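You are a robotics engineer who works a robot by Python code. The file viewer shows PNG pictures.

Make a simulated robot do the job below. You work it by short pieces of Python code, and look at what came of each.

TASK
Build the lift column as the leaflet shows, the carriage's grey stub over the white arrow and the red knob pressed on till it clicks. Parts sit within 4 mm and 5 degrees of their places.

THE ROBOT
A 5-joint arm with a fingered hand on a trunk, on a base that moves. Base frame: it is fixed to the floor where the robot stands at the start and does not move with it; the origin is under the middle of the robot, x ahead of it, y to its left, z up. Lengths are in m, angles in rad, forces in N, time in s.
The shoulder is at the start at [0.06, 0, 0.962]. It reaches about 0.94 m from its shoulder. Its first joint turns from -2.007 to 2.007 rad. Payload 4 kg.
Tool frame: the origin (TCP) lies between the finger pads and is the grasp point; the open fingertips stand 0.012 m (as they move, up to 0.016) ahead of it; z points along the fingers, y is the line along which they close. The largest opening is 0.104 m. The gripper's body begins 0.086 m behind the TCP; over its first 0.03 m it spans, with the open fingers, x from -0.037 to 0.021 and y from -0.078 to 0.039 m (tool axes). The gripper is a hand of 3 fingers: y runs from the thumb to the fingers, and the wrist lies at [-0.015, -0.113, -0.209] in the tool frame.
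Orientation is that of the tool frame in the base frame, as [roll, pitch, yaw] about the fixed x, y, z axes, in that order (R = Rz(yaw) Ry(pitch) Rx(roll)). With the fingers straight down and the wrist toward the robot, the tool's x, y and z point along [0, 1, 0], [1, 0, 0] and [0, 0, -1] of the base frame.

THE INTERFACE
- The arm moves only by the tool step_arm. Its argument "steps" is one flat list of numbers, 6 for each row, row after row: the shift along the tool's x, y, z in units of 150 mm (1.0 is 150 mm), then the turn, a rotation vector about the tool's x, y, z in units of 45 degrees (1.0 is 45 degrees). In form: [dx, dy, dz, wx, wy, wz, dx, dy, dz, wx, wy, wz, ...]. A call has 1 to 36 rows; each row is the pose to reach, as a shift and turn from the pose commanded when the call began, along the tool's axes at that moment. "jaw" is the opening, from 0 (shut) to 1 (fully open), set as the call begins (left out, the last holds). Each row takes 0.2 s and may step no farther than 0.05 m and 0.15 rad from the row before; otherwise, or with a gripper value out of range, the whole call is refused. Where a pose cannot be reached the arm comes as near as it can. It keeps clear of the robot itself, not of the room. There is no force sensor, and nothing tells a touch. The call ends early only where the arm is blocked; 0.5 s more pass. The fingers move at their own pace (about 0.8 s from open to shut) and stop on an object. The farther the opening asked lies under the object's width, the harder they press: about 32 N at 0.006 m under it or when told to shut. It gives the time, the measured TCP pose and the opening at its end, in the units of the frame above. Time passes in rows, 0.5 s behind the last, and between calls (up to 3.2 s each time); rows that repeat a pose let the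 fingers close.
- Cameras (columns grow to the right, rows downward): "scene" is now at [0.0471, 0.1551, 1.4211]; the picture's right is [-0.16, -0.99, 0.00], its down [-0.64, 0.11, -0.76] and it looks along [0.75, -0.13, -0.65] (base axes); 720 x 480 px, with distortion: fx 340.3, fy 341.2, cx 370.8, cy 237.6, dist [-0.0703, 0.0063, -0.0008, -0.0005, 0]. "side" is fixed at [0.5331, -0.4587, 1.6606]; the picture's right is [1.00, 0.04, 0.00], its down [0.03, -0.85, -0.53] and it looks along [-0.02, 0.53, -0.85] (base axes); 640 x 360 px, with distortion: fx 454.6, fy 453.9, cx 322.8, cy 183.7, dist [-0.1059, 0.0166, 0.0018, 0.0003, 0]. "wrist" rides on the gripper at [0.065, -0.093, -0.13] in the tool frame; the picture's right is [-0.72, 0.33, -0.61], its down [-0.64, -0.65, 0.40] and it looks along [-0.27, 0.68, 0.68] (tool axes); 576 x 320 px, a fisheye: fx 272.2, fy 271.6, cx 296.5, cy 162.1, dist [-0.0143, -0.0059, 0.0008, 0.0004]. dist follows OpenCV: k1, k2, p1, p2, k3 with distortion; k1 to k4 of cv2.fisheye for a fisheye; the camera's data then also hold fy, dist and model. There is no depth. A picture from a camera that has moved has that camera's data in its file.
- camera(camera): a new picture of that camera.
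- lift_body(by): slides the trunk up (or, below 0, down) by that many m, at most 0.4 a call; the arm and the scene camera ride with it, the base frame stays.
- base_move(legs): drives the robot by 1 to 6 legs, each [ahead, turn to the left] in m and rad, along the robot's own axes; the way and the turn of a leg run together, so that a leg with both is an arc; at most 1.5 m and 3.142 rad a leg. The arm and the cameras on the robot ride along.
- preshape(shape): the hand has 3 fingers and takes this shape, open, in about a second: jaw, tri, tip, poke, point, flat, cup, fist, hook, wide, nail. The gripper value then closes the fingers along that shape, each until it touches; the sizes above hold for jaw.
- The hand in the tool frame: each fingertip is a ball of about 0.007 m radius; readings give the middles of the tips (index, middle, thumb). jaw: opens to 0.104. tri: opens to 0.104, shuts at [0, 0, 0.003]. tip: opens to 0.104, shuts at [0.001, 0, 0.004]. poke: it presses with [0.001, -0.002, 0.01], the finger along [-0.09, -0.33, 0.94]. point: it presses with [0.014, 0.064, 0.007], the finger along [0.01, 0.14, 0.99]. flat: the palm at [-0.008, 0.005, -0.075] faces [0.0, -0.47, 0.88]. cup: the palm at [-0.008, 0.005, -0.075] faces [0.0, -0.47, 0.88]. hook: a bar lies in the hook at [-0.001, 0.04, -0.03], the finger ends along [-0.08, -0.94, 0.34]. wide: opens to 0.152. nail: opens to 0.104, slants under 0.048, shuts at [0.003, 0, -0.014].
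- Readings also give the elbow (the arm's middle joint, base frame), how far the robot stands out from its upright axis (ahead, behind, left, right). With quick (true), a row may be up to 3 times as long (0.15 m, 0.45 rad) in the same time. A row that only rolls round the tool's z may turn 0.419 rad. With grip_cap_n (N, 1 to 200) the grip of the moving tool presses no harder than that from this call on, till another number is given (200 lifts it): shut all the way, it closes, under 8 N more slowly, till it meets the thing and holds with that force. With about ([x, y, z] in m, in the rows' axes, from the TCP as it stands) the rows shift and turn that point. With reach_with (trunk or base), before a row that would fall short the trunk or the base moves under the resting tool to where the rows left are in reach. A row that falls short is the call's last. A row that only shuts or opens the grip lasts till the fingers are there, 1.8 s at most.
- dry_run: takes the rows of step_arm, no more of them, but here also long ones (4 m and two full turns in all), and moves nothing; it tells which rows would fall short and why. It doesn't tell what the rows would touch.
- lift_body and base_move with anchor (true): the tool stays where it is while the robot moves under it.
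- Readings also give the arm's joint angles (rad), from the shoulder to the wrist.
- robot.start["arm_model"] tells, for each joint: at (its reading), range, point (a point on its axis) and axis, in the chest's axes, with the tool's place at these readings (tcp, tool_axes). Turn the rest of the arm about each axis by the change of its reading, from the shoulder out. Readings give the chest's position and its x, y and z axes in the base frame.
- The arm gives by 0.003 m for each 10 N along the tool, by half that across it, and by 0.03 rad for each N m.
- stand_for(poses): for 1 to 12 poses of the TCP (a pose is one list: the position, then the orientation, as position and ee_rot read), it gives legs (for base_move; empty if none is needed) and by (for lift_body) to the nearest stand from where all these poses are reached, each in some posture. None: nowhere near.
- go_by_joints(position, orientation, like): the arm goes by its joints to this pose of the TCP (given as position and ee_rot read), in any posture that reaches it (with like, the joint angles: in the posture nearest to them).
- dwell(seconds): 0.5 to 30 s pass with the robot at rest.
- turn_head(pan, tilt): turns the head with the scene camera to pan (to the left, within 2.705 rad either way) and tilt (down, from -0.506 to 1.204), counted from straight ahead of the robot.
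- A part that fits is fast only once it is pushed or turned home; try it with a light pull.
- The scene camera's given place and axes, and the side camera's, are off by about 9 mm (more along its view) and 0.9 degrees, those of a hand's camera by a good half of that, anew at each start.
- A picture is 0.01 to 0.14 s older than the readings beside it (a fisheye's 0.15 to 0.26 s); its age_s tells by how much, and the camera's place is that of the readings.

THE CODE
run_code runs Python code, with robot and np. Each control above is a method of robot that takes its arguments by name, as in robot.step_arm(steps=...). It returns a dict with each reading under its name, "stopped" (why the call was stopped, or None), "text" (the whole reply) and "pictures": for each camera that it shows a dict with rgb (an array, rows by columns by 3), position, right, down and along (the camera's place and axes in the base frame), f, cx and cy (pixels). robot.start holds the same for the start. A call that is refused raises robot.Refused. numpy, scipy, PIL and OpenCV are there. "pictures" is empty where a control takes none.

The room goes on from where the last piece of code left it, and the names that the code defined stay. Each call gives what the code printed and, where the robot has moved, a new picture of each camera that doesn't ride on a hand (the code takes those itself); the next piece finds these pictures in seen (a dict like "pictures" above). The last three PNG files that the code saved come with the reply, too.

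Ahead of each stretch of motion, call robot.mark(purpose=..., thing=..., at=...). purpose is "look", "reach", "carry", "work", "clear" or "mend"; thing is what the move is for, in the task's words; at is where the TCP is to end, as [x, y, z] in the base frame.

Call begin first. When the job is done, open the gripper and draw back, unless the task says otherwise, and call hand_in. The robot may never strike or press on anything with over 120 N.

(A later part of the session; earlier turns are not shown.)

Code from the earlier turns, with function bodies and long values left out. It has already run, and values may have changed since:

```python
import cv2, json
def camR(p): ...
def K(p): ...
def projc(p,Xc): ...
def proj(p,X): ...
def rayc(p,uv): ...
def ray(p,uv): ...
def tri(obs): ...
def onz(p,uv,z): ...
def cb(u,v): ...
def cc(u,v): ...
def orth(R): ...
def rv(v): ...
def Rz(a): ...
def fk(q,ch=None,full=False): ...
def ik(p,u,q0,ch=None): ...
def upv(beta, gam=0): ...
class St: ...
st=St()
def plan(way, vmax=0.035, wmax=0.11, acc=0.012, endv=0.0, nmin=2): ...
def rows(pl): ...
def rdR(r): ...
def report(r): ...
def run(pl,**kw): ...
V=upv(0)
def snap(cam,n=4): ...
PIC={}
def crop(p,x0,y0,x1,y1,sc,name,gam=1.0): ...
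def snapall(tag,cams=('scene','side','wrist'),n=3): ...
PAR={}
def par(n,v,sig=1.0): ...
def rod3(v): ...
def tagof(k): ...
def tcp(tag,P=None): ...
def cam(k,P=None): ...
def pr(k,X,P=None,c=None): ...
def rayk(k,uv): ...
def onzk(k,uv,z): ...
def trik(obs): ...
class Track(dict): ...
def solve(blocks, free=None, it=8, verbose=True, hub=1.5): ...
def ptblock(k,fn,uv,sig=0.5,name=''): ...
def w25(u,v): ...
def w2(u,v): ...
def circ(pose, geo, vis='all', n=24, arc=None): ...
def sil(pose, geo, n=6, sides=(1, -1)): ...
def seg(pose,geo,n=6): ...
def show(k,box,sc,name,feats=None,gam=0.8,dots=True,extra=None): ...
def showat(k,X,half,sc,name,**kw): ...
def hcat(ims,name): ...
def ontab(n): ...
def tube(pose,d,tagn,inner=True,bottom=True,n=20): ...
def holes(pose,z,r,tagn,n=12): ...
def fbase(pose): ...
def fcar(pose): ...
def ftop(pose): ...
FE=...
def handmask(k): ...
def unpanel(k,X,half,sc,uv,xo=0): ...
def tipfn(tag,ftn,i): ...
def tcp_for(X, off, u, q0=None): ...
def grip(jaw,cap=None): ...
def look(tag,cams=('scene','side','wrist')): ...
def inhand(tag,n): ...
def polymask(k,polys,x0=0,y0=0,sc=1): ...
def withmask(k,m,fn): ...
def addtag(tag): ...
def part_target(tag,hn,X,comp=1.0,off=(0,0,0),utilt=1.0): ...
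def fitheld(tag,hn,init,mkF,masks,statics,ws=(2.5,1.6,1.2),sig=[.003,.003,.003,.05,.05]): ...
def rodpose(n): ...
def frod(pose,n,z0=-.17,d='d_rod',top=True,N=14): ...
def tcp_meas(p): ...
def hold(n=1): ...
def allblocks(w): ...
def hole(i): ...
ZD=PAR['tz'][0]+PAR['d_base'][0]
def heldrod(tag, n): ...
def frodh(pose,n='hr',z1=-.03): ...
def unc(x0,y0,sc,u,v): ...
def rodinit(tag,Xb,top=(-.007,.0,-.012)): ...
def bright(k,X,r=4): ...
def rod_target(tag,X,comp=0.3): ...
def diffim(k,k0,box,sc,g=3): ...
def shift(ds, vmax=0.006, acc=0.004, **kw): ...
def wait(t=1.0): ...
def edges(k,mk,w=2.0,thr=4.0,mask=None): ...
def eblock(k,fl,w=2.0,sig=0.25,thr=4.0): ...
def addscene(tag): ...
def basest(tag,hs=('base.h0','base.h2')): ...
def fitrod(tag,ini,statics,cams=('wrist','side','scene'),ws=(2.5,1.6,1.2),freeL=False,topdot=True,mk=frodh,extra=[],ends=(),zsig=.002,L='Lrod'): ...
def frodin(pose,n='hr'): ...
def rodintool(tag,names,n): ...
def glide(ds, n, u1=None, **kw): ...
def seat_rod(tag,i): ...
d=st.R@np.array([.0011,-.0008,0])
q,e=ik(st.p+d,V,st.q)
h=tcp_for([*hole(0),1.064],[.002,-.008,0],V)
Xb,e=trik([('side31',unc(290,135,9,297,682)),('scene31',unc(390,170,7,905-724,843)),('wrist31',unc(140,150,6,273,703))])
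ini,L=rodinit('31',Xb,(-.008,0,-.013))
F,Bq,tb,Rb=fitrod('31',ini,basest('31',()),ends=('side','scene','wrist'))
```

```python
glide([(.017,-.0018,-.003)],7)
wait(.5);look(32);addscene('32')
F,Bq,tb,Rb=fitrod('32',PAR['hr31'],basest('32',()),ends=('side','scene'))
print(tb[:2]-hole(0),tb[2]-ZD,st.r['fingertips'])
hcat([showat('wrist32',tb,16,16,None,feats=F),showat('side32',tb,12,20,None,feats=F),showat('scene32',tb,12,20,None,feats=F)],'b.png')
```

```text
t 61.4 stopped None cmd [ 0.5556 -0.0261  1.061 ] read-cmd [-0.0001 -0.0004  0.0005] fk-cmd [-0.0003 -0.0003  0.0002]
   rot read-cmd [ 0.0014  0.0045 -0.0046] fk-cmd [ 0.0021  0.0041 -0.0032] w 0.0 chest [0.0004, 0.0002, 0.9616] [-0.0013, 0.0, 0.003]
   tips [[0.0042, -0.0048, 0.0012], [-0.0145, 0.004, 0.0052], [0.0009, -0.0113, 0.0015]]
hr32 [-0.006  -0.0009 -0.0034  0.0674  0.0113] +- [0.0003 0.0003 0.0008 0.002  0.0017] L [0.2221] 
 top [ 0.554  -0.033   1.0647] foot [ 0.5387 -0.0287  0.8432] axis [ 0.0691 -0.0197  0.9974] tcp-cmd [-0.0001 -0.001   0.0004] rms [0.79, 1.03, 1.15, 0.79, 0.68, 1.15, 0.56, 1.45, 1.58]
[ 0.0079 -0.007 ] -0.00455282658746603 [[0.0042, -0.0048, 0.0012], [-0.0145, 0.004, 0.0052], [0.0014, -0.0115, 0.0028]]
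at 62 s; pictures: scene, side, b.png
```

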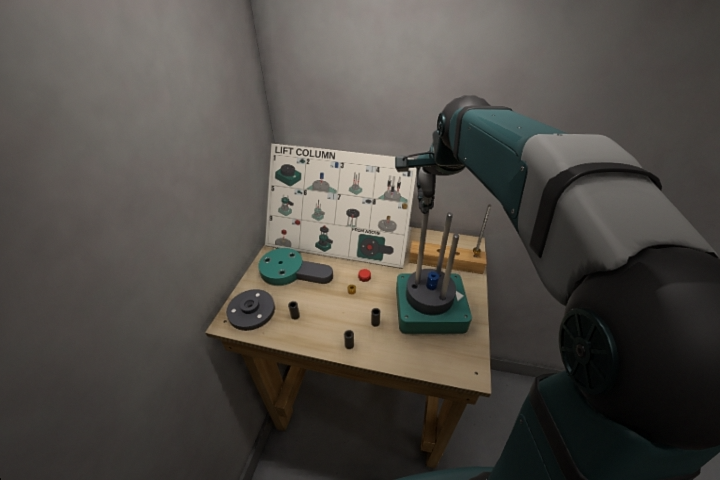

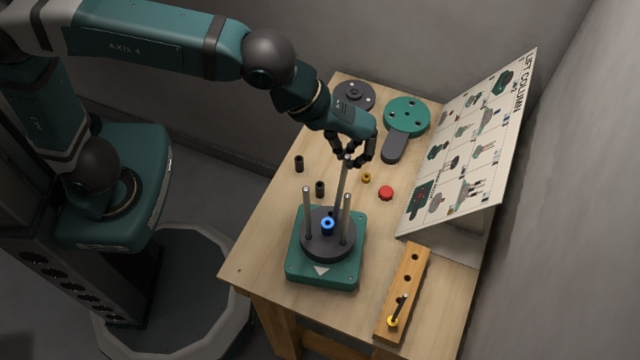

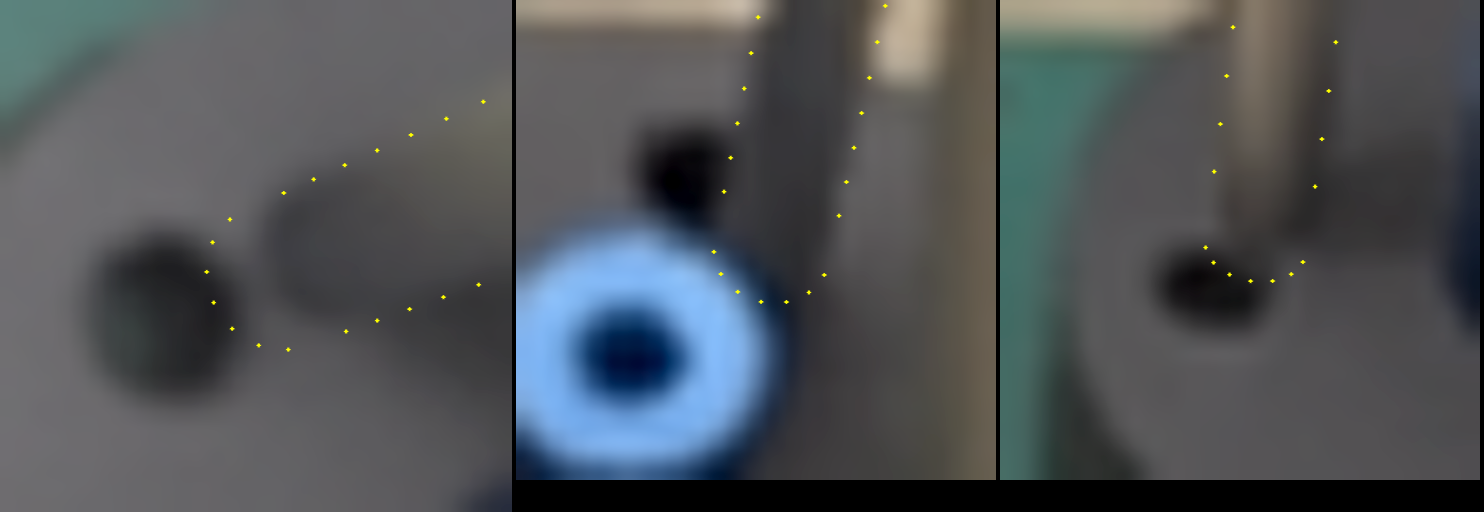

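```python
Xb,e=trik([('wrist32',unpanel('wrist32',tb,16,16,(335,247))),('scene32',unpanel('scene32',tb,12,20,(1270,212),1000))]);print(Xb,e)
ini,L=rodinit('32',Xb,(-.006,-.001,-.008));print(ini,L)
F,Bq,tb,Rb=fitrod('32',ini,basest('32',('base.h0',)),ends=('wrist',),ws=(2,1.5,1.2))
print(tb[:2]-hole(0),tb[2]-ZD)
hcat([show(k,(260,170,340,260),8,None,{}) for k in('wrist31','wrist32')],'a.png')
hcat([show('wrist32',(160,200,290,290),5,None),show('side32',(320,140,365,225),9,None),show('scene32',(405,195,445,300),8,None)],'b.png')
hcat([show('side31',(315,125,370,175),12,None,{}),show('side32',(325,128,380,178),12,None,{})],'c.png')
```

```text
[ 0.5436 -0.0319  0.8444] [array([-0.1, -0.1]), array([ 0., -0.])]
[-0.006  -0.001  -0.008   0.0432 -0.0012] 0.22525273467666004
hr32 [-0.005  -0.0032 -0.0024  0.0331 -0.0056] +- [0.0003 0.0004 0.001  0.0024 0.0018] L [0.2221] 
 top [ 0.5517 -0.0318  1.064 ] foot [ 0.544  -0.0318  0.842 ] axis [ 0.0348 -0.0002  0.9994] tcp-cmd [-0.0002 -0.001   0.0006] rms [0.94, 0.94, 1.01, 1.01, 0.69, 0.85, 1.92, 0.74, 0.53]
[ 0.0132 -0.0101] -0.005770027491878715
at 62 s; pictures: a.png, b.png, c.png
```

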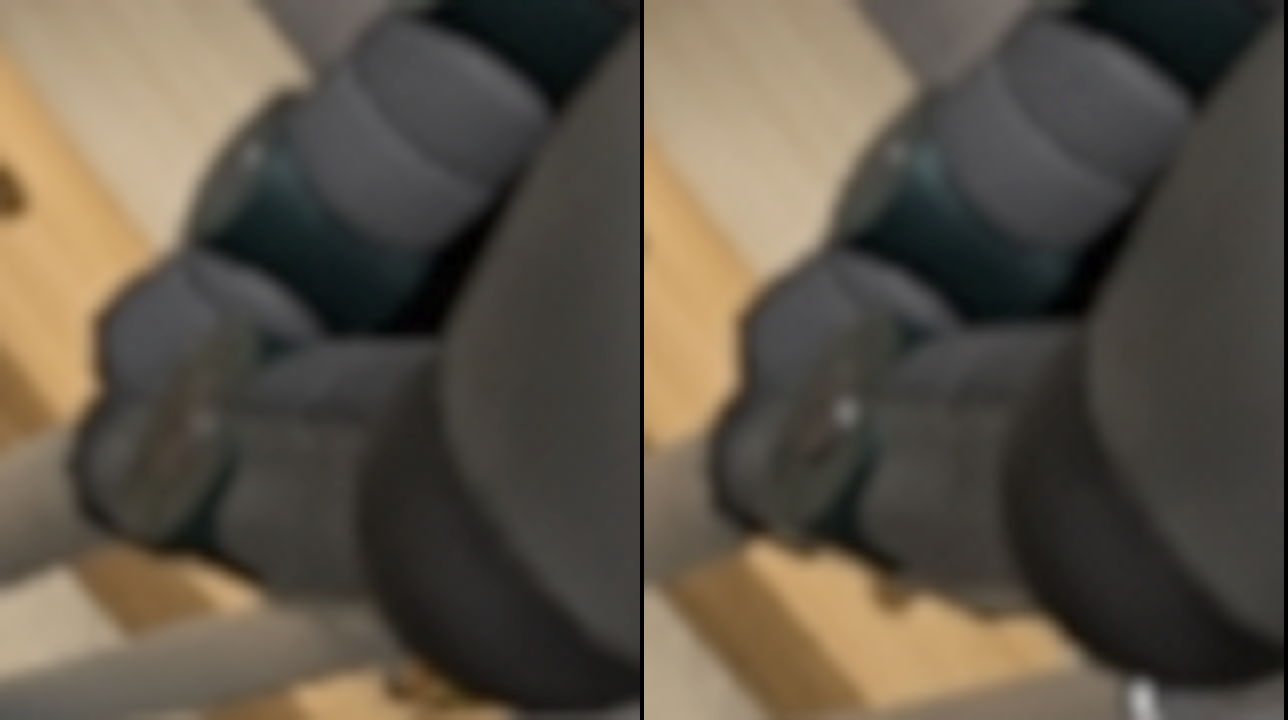

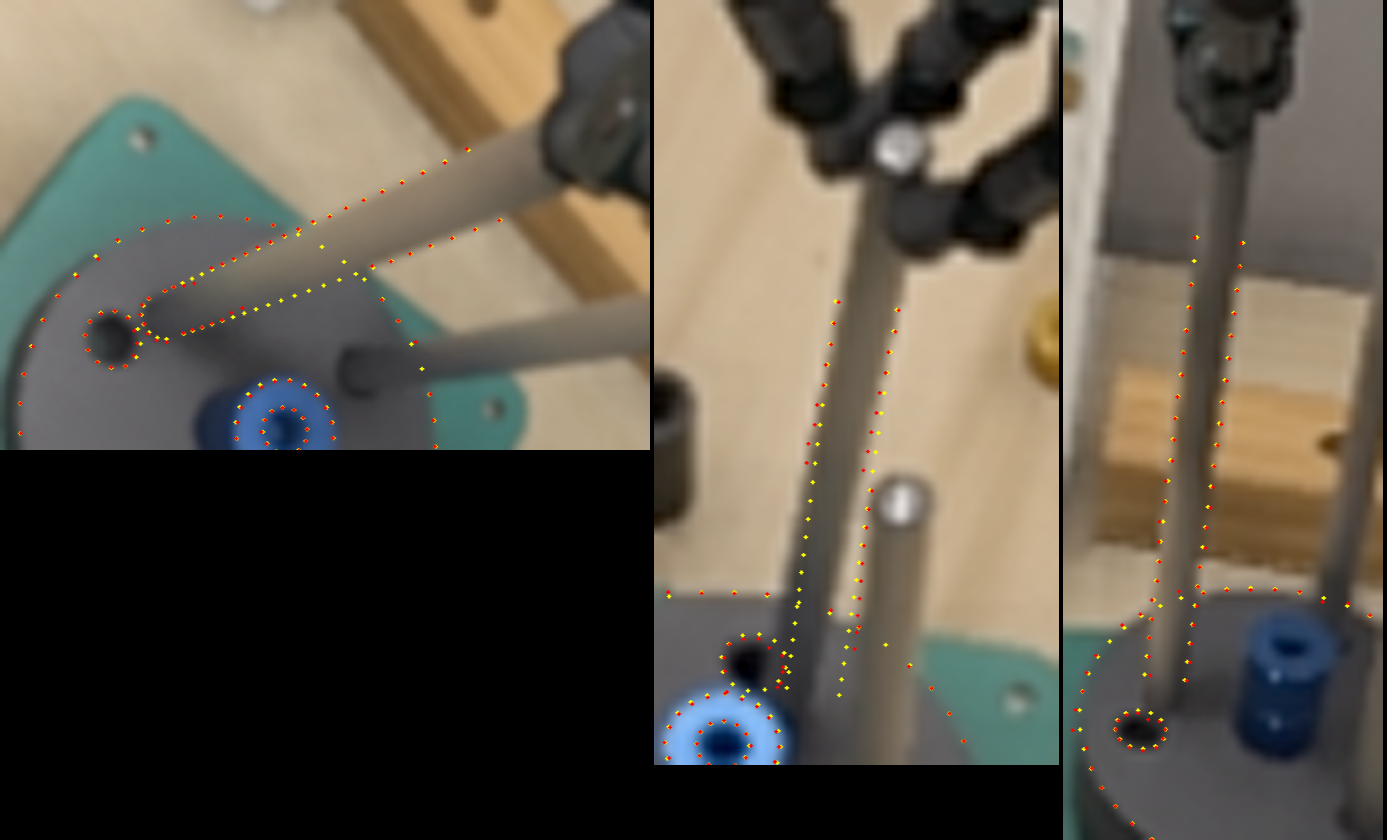

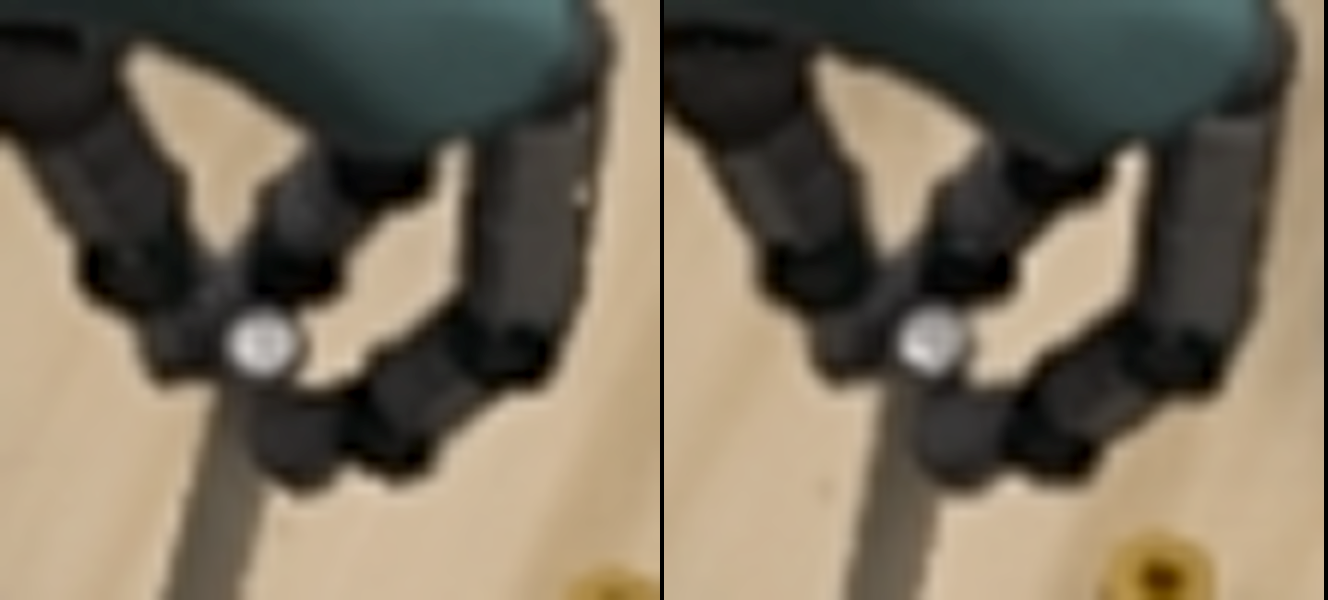

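```python
def fitrod_auto(tag,base,statics,zs=.001,**kw):
    # coarse search over the tilt, then the edge fit
    par('hr'+tag,base);pose=inhand(tag,'hr'+tag);F=frodh(pose);best=[]
    G={}
    for c in('wrist','side','scene'):
        a=cv2.GaussianBlur(np.sqrt(PIC[c+tag]['avg']),(0,0),.6);G[c]=(cv2.Sobel(a,cv2.CV_32F,1,0),cv2.Sobel(a,cv2.CV_32F,0,1))
    cs={c:cam(c+tag) for c in G};fs={c:F['hr.sil'](c+tag) for c in G}
    for a in np.arange(-.08,.0801,.005):
        for b in np.arange(-.08,.0801,.005):
            PAR['hr'+tag][:]=base+np.array([0,.015*a,0,a,b])+np.array([-.015*b,0,0,0,0]);sc=0
            for c in G:
                uv=pr(c+tag,fs[c](PAR,cs[c][0]),c=cs[c]);t=uv[21]-uv[0];n=np.array([t[1],-t[0]])/np.linalg.norm(t)
                i=np.round(uv).astype(int);i[:,0]=np.clip(i[:,0],0,G[c][0].shape[1]-1);i[:,1]=np.clip(i[:,1],0,G[c][0].shape[0]-1)
                g=np.linalg.norm(G[c][0][i[:,1],i[:,0]]*n[0]+G[c][1][i[:,1],i[:,0]]*n[1],axis=1);sc+=np.sqrt(np.minimum(g[:22],g[22:])).sum()+.5*np.sqrt(g).sum()
            best.append((sc,PAR['hr'+tag].copy()))
    ini=max(best,key=lambda x:x[0])[1]
    return fitrod(tag,ini,statics,ws=(1.8,1.4,1.2),zsig=zs,**kw)
for tg_,dt in(('33',1.0),('34',.5)):
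    wait(dt);look(tg_);addscene(tg_)
    F,Bq,tb,Rb=fitrod_auto(tg_,np.array([-.006,-.002,-.0095,.05,.01]),basest(tg_,()))
    print(tb[:2]-hole(0),tb[2]-ZD,st.r['fingertips'],st.r['clock'])
hcat([show('wrist34',(160,200,290,290),5,None),show('side34',(320,140,365,225),9,None),show('scene34',(405,195,445,300),8,None)],'b.png')
hcat([diffim('side34','side33',(320,140,365,225),8,6),diffim('wrist34','wrist33',(160,180,330,300),5,6)],'a.png')
```

```text
hr33 [-0.0066 -0.0004 -0.0087  0.0902  0.0096] +- [0.0003 0.0004 0.0009 0.002  0.0017] L [0.2221] 
 top [ 0.5545 -0.0332  1.0708] foot [ 0.5342 -0.029   0.8497] axis [ 0.0914 -0.0193  0.9956] tcp-cmd [-0.0001 -0.0006  0.0011] rms [0.66, 0.87, 0.86, 0.76, 0.71, 0.89, 0.42, 0.92, 2.67]
[ 0.0034 -0.0073] 0.0019394115768816 [[0.004, -0.0063, 0.0011], [-0.0134, 0.005, 0.0059], [-0.0001, -0.0126, 0.0026]] 62.9
hr34 [-0.007  -0.001  -0.0085  0.0791  0.0108] +- [0.0003 0.0004 0.0009 0.002  0.0017] L [0.2221] 
 top [ 0.5539 -0.0336  1.0703] foot [ 0.5359 -0.0292  0.849 ] axis [ 0.0811 -0.0201  0.9965] tcp-cmd [ 0.     -0.0007  0.0009] rms [0.59, 0.87, 0.84, 0.77, 0.7, 0.55, 0.38, 0.95, 2.02]
[ 0.0052 -0.0075] 0.0012601202458456529 [[0.004, -0.0063, 0.0011], [-0.0134, 0.005, 0.0059], [-0.0001, -0.0126, 0.0026]] 63.4
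at 63 s; pictures: scene, side, b.png, a.png
```

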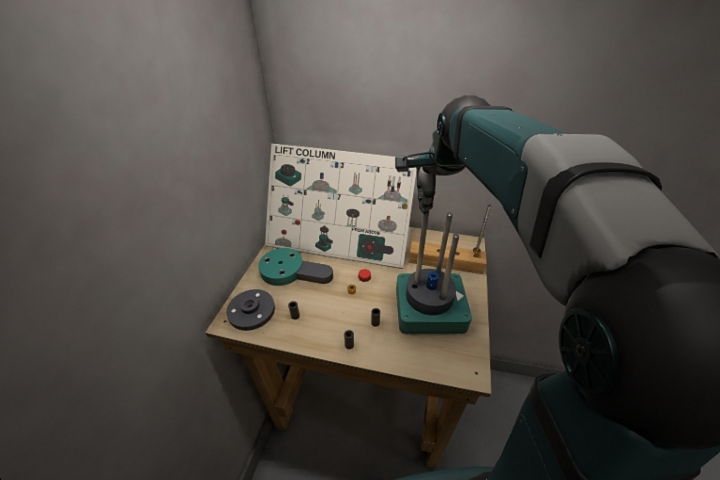

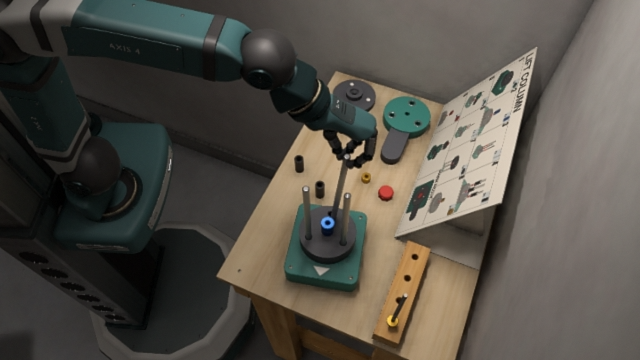

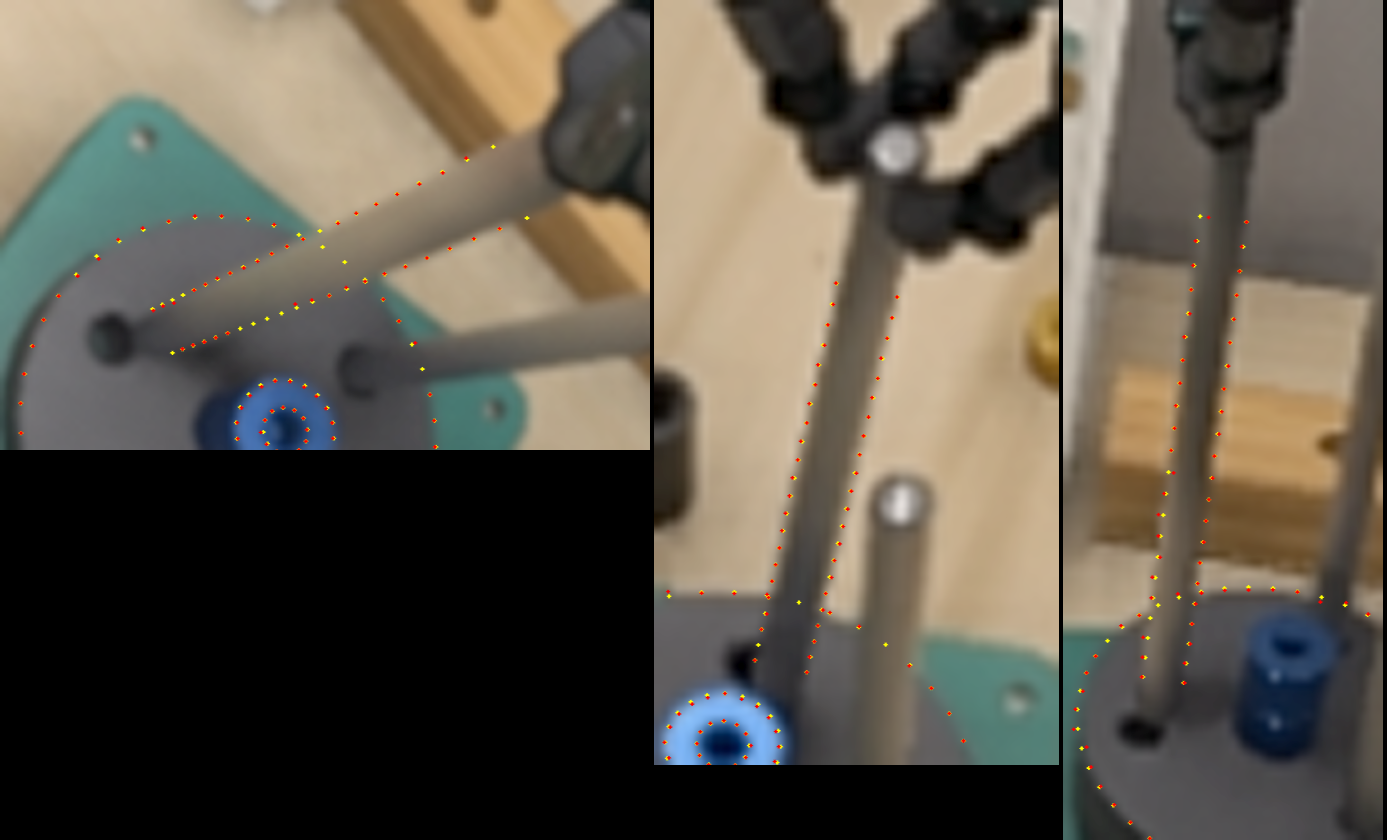

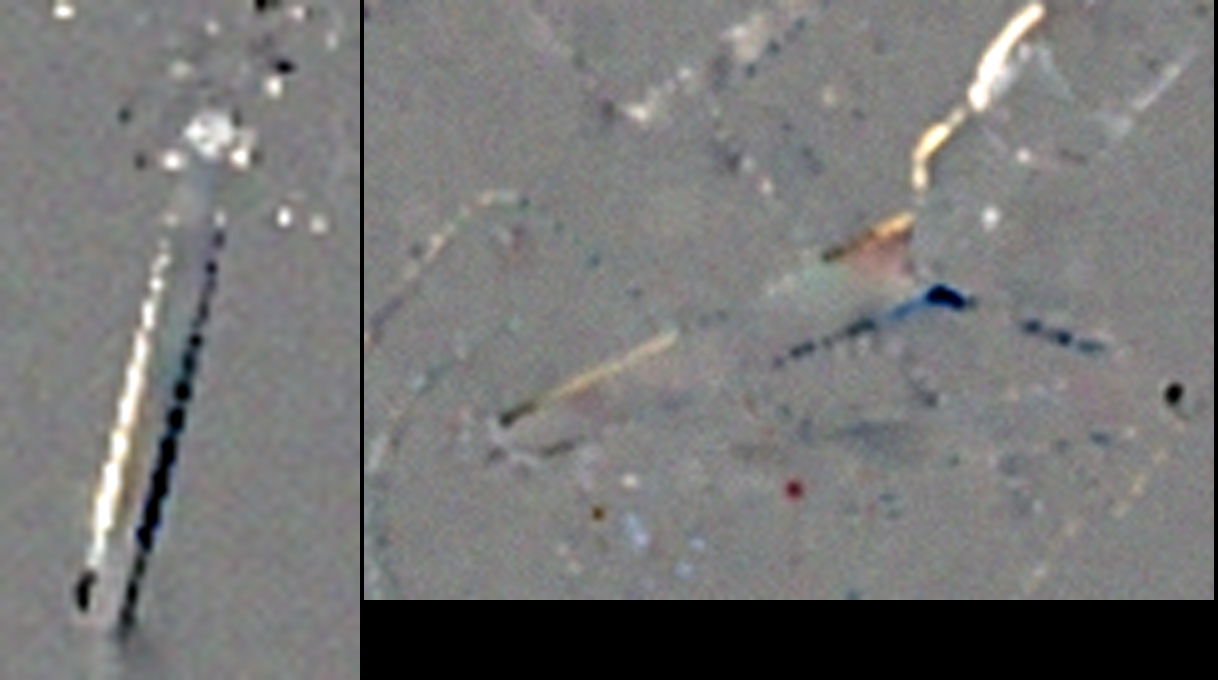

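```python
glide([(-.005,.0074,.0005),(-.005,.0074,-.0045)],8)
look(35);addscene('35')
F,Bq,tb,Rb=fitrod_auto('35',np.array([-.007,-.001,-.0085,.08,.01]),basest('35',()))
print(tb[:2]-hole(0),tb[2]-ZD)
hcat([showat('wrist35',tb,16,16,None,feats={}),showat('side35',tb,12,20,None,feats={}),showat('scene35',tb,12,20,None,feats={})],'b.png')
```

```text
t 65.1 stopped None cmd [ 0.5506 -0.0187  1.0565] read-cmd [ 0.0012 -0.0001 -0.    ] fk-cmd [0.0003 0.0005 0.0003]
   rot read-cmd [0.0022 0.0024 0.0002] fk-cmd [ 0.0013  0.0021 -0.0006] w 0.0 chest [0.0005, 0.0003, 0.9616] [-0.0013, 0.0, 0.003]
   tips [[0.004, -0.0063, 0.0011], [-0.0134, 0.005, 0.0059], [-0.0001, -0.0126, 0.0026]]
hr35 [-0.0071 -0.0007 -0.0077  0.0843  0.0127] +- [0.0003 0.0004 0.0009 0.002  0.0017] L [0.2221] 
 top [ 0.5497 -0.0259  1.0657] foot [ 0.531  -0.0213  0.8444] axis [ 0.0841 -0.0207  0.9962] tcp-cmd [ 0.0002 -0.0001  0.0015] rms [0.62, 1.02, 1.06, 0.78, 0.77, 0.69, 0.32, 0.91, 3.76]
[0.0002 0.0003] -0.003356115635260948
at 65 s; pictures: scene, side, b.png
```

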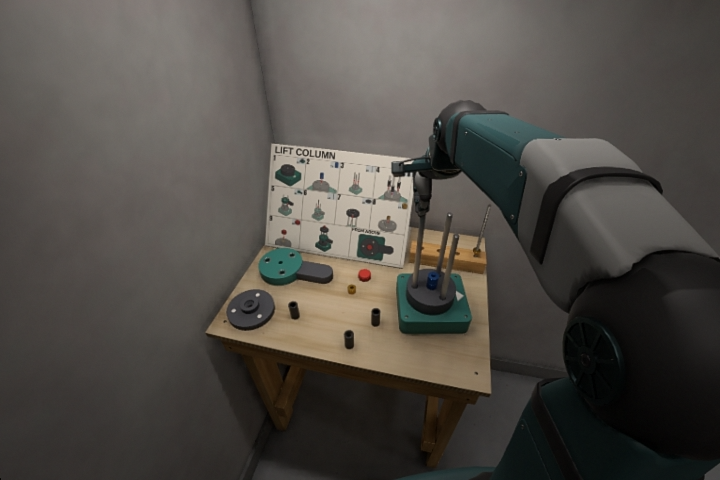

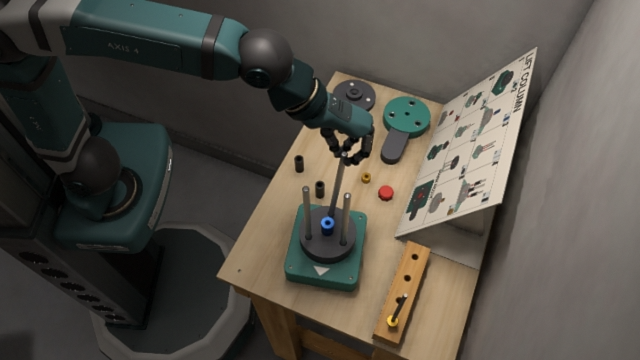

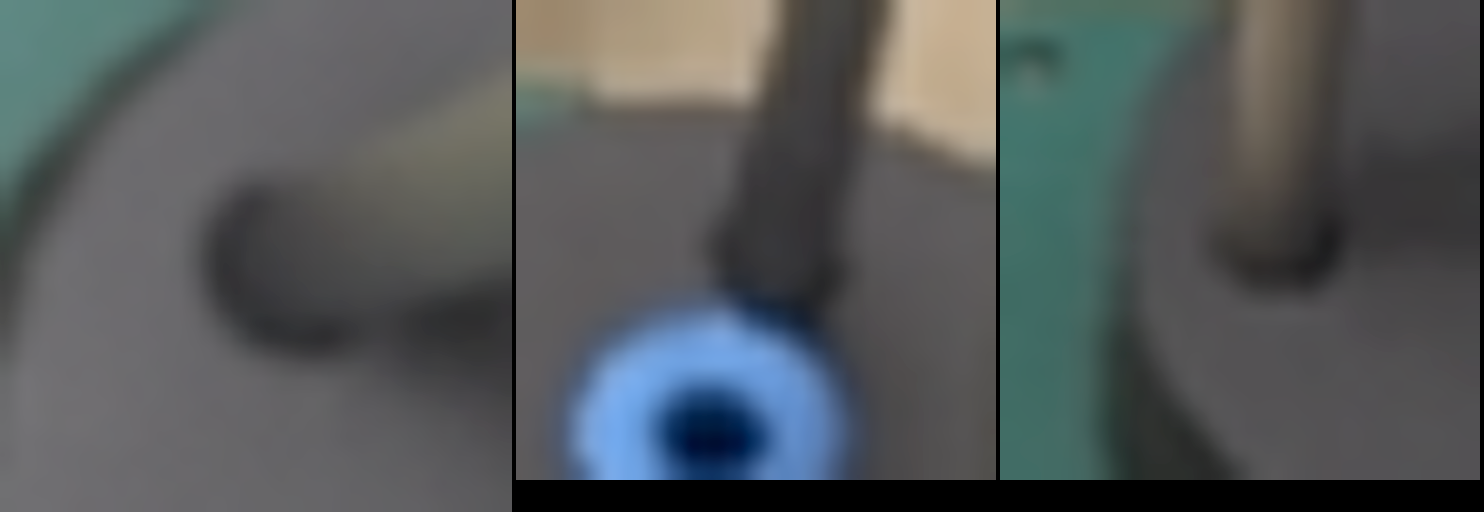

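```python
u=st.R.T@[0,0,1.]
pa,ua=rod_target('35',[*hole(0),ZD-.015],0);pb,_=rod_target('35',[*hole(0),ZD-.0395],0)
run(plan([(st.p+[-.001,0,-.004],u),(pa,ua),(pb,ua)],vmax=.008,acc=.003))
look(36);addscene('36')
F,Bq,tb,Rb=fitrod('36',PAR['hr35'],basest('36',()),mk=frodin)
print(tb[:2]-hole(0),tb[2]-ZD)
hcat([show('wrist36',(150,170,350,320),4,None,{}),showat('side36',tb+[0,0,.13],40,7,None)],'b.png')
```

```text
t 67.4 stopped None cmd [ 0.5324 -0.0147  1.0226] read-cmd [ 0.0017 -0.001   0.0033] fk-cmd [ 0.0009 -0.0006  0.0025]
   rot read-cmd [-0.0006 -0.0053 -0.0021] fk-cmd [ 0.0011 -0.0035 -0.0027] w 0.0 chest [-0.0, 0.0003, 0.9617] [-0.0013, 0.0, 0.003]
   tips [[0.004, -0.0063, 0.0011], [-0.0136, 0.0042, 0.0058], [-0.0001, -0.0126, 0.0026]]
hr36 [-0.0084 -0.0015 -0.0082  0.0864  0.0226] +- [0.0003 0.0004 0.0011 0.0029 0.0025] L [0.2221] 
 top [ 0.5301 -0.0232  1.034 ] foot [ 0.5307 -0.0211  0.8119] axis [-0.0028 -0.0095  1.    ] tcp-cmd [ 0.0003 -0.0003  0.0032] rms [1.11, 0.75, 0.83, 0.81, 1.12, 0.55, 0.48, 0.78, 7.12]
[-0.      0.0006] -0.0358973975221365
at 67 s; pictures: scene, side, b.png
```

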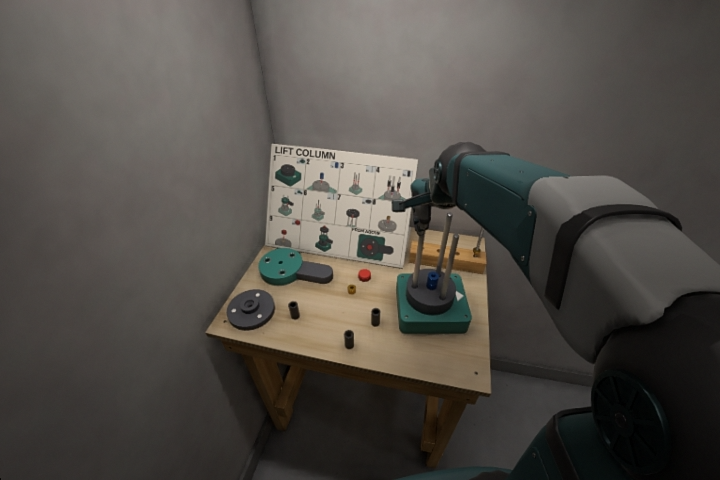

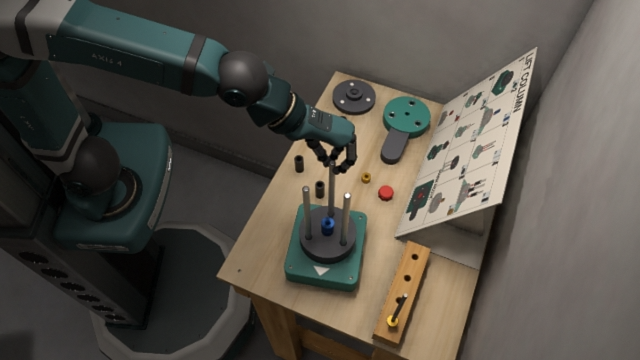

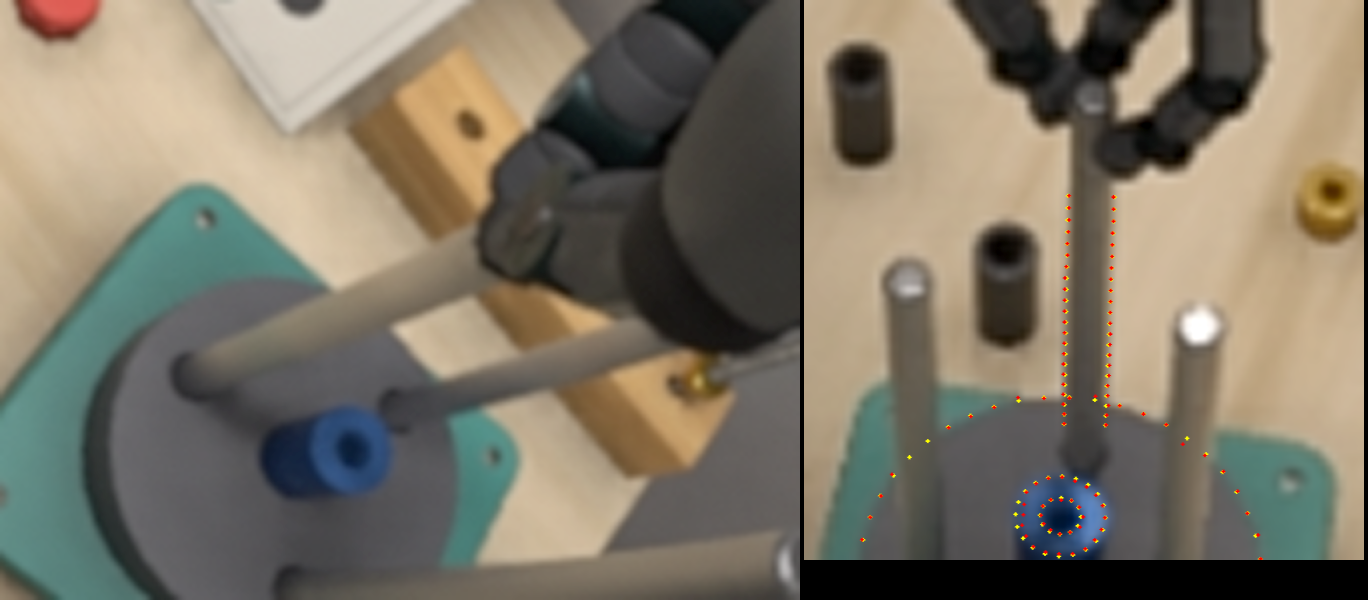

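```python
ZT=PAR['tz'][0]
g=tcp_for([*PAR['sp3'],ZT+.038],[-.0022,-.0008,0],V)
robot.mark(purpose='clear',thing='left rod',at=list(st.p+[0,0,.035]))
u=st.R.T@[0,0,1.]
q,e=ik(st.p+[0,.0012,.002],u,st.q);first=[(q,)+fk(q)]
pl=first+plan([(st.p+[0,.008,.028],(u+V)/2),([.52,.045,1.04],V),([.506,.078,.95],V),(g+[0,0,.04],V),(g,V)],vmax=.04)
robot.mark(purpose='reach',thing='first spacer',at=list(g))
run(pl,jaw=0.42)
look(37);addscene('37')
for i in range(3):
    par('R%d'%i,[*hole(i),1.0333,0,0],[.003,.003,.001,.02,.02]);FE['R%d'%i]=frod(rodpose('R%d'%i),'R%d'%i,-.175,top=False,N=16)
Bq=[]
for w in(2,1.3):
    Bq=[b for i in range(3) for c in('side37','scene37') for b in eblock(c,FE['R%d'%i],w,thr=4)]
    Bq+=[ptblock('side37',(lambda P,i=i:P['R%d'%i][:3]),bright('side37',PAR['R%d'%i][:3]),.5) for i in range(3)]
    SD=solve(Bq,free=['R0','R1','R2'],it=3,verbose=False)
for i in range(3): print(i,PAR['R%d'%i],PAR['R%d'%i][:2]-hole(i),SD['R%d'%i])
hcat([show('wrist37',(180,130,370,310),4,None,FE['sp3']),show('side37',(290,150,370,260),7,None)],'a.png')
```

```text
t 70.5 stopped None cmd [0.5037 0.0761 0.7976] read-cmd [-0.0009 -0.0004 -0.0003] fk-cmd [-0.0001 -0.0003  0.    ]
   rot read-cmd [-0.0019 -0.0007  0.001 ] fk-cmd [-0.0029 -0.0012  0.0038] w 0.0428 chest [0.0003, 0.0003, 0.9616] [-0.0013, 0.0, 0.003]
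   tips [[0.0061, 0.0289, 0.0041], [-0.0114, 0.0284, 0.0043], [0.0002, -0.0304, 0.0035]]
0 [ 0.5308 -0.0224  1.0333  0.0049 -0.0019] [ 0.     -0.0007] [0.0002 0.0005 0.0009 0.0109 0.0022]
1 [ 0.5566 -0.0866  1.0333 -0.0029  0.0014] [ 0.     -0.0005] [0.0002 0.0004 0.0009 0.0059 0.0021]
2 [ 0.4878 -0.0762  1.0332 -0.0022 -0.0035] [-0.0001  0.    ] [0.0003 0.0008 0.0009 0.0096 0.0027]
at 70 s; pictures: scene, side, a.png
```

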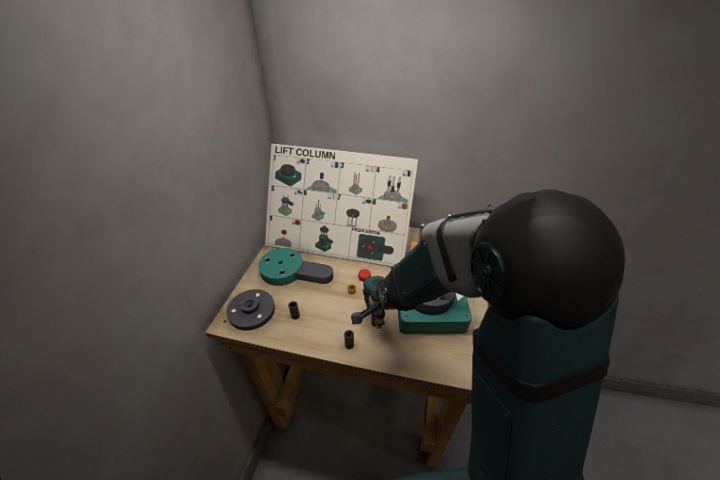

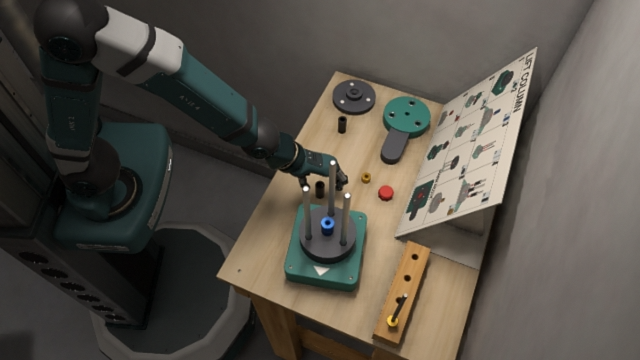

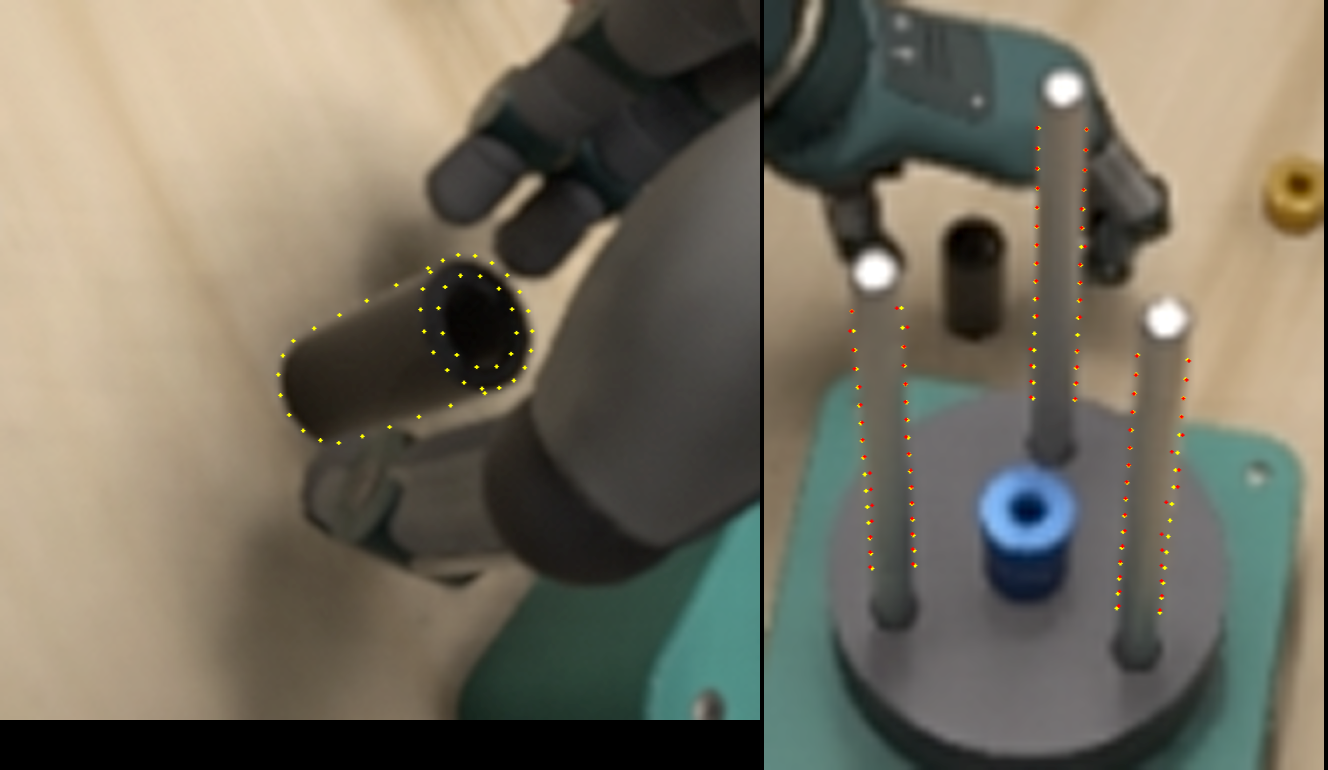

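```python
grip(0,14)
ZR=1.0333
def carry_sp(i,via):
    h=tcp_for([*hole(i),ZR+.007+.038],[-.0025,-.002,0],V)
    robot.mark(purpose='carry',thing='spacer',at=[h[0],h[1],ZR-.05])
    run(plan([(v,V) for v in via]+[(h,V)],vmax=.04,acc=.012))
    wait(.5)
carry_sp(1,[st.p+[0,0,.05],[.52,.06,1.02],[.54,.01,1.088],[.552,-.05,1.092]])
look(38);addscene('38')
par('hs38',[-.0025,-.002,.038,.03,0]);F=tube(inhand('38','hs38'),'d_sp','hs')
RR={k:v for i in range(3) for k,v in FE['R%d'%i].items()}
show('wrist38',(150,130,370,310),6,'a.png',{**F,**RR})
hcat([showat(k,[*hole(1),1.05],25,12,None,feats={**F,**RR}) for k in('side38','scene38')],'b.png')
```

```text
t 72.0 stopped None cmd [0.5037 0.0761 0.7976] read-cmd [-0.0009 -0.0005  0.0001] fk-cmd [-0.0001 -0.0003  0.    ]
   rot read-cmd [-0.0019 -0.0007  0.001 ] fk-cmd [-0.0029 -0.0012  0.0038] w 0.0137 chest [0.0003, 0.0003, 0.9616] [-0.0013, 0.0, 0.003]
   tips [[0.006, 0.0143, 0.0043], [-0.012, 0.0152, 0.0045], [0.0, -0.0145, 0.0023]]
t 75.3 stopped None cmd [ 0.559  -0.084   1.0783] read-cmd [0.0003 0.001  0.0002] fk-cmd [ 0.0008  0.0008 -0.    ]
   rot read-cmd [ 0.0021  0.0002 -0.0011] fk-cmd [ 0.0018 -0.0001 -0.0007] w 0.0139 chest [0.0003, 0.0003, 0.9616] [-0.0013, 0.0, 0.003]
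   tips [[0.0062, 0.0137, 0.004], [-0.0122, 0.0138, 0.0041], [-0.0002, -0.014, 0.0026]]
at 76 s; pictures: scene, side, a.png, b.png
```

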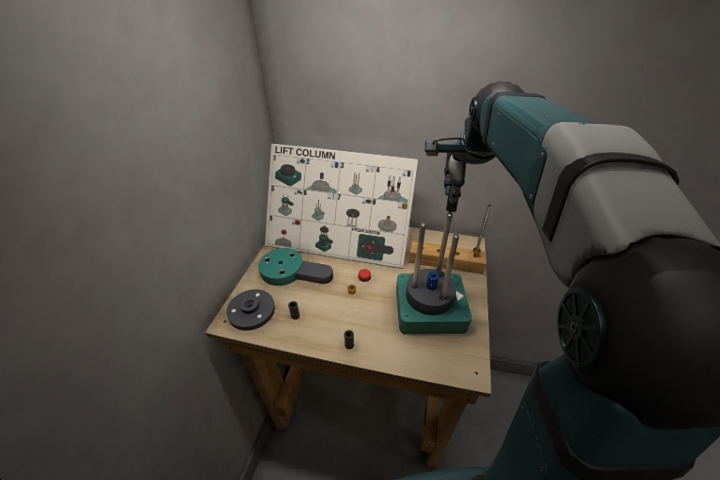

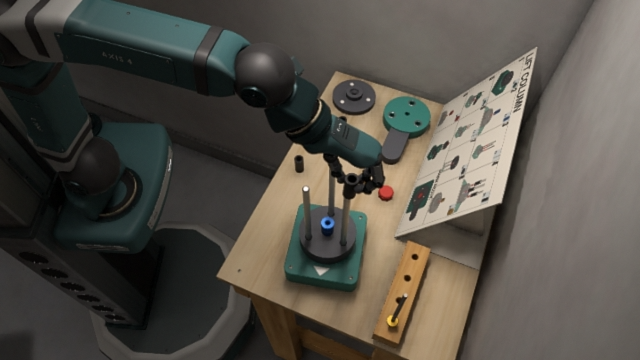

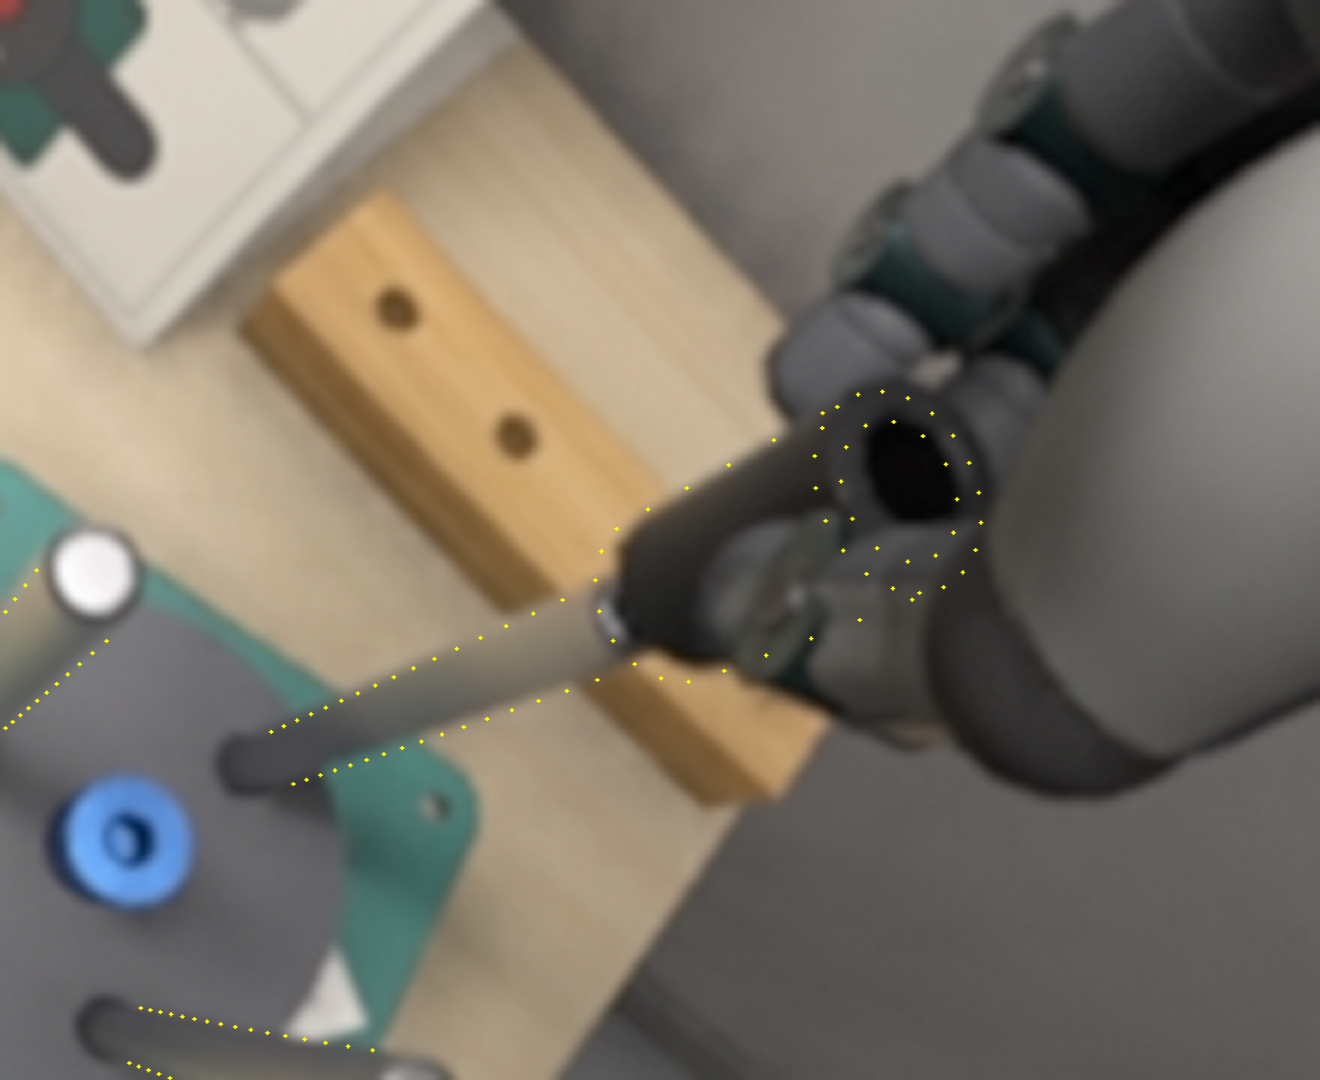

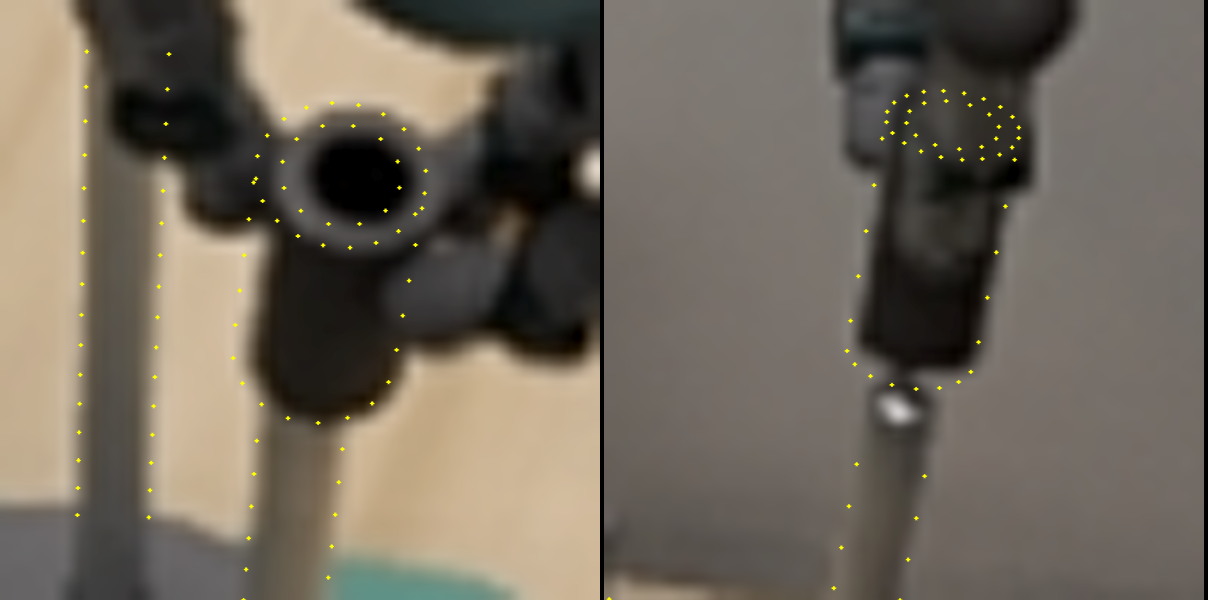

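```python
def fsp(pose):
    F=tube(pose,'d_sp','hs');F['hs.low']=sil(pose,lambda P:(0,0,0,.022,P['d_sp'][0]),5);F['hs.bot']=circ(pose,lambda P:(0,0,0,P['d_sp'][0]),'front',10);return F
msp=polymask('wrist38',[[(690,680),(690,560),(740,505),(840,495),(870,520),(990,510),(1020,380),(1320,100),(1320,1080),(800,800)]],150,130,6)
def fitsp(tag,ini,i):
    hn='hs'+tag;par(hn,ini,[.002,.002,.002,.05,.05]);pose=inhand(tag,hn);F=fsp(pose)
    PIC['wrist'+tag]['mask']|=polymask('wrist'+tag,[[(580,540),(860,360),(1000,480),(640,700)]],150,130,6)
    RR={k:v for j in range(3) for k,v in FE['R%d'%j].items()}
    for w in(2.5,1.6,1.2):
        Bq=eblock('wrist'+tag,RR,w)+eblock('wrist'+tag,{k:FE['blue2'][k] for k in('blue2.top','blue2.in')},w)+eblock('wrist'+tag,{'base.top':FE['base']['base.top']},w)
        Bq+=withmask('wrist'+tag,msp,lambda:eblock('wrist'+tag,{k:F[k] for k in('hs.top','hs.sil','hs.in','hs.bot')},w,thr=3))
        Bq+=eblock('side'+tag,{k:F[k] for k in('hs.in','hs.low','hs.bot')},w)+eblock('scene'+tag,{k:F[k] for k in('hs.low','hs.bot')},w)
        Bq+=eblock('side'+tag,RR,w)+eblock('scene'+tag,RR,w)
        SD=solve(Bq,free=[hn,'tcp'+tag,'scene'+tag,'side'+tag],it=4,verbose=False)
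    tb,Rb=pose(PAR);off=tb-PAR['R%d'%i][:3]
    print(hn,PAR[hn],'+-',SD[hn],'\n off',off,'axis',Rb[:,2],'tcp-cmd',tcp(tag)[0]-PIC['wrist'+tag]['cmd'][0],'rms',[round(float(np.sqrt(np.mean(f(PAR)**2))),2) for n,f in Bq])
    hcat([showat('wrist'+tag,tb,45,6,None),showat('side'+tag,tb,20,12,None),showat('scene'+tag,tb,20,12,None)],'a.png')
    return off,Rb
off,Rb=fitsp('38',[-.003,0,.037,.03,0],1)
```

```text
hs38 [-0.0035 -0.0004  0.0368  0.0486 -0.0138] +- [0.0001 0.0002 0.0002 0.004  0.0031] 
 off [ 0.002  -0.0021  0.0091] axis [ 0.0526 -0.001   0.9986] tcp-cmd [ 0.0007 -0.0015  0.0009] rms [0.9, 1.16, 1.09, 1.26, 0.55, 0.57, 0.99, 1.3]
at 76 s; pictures: a.png
```

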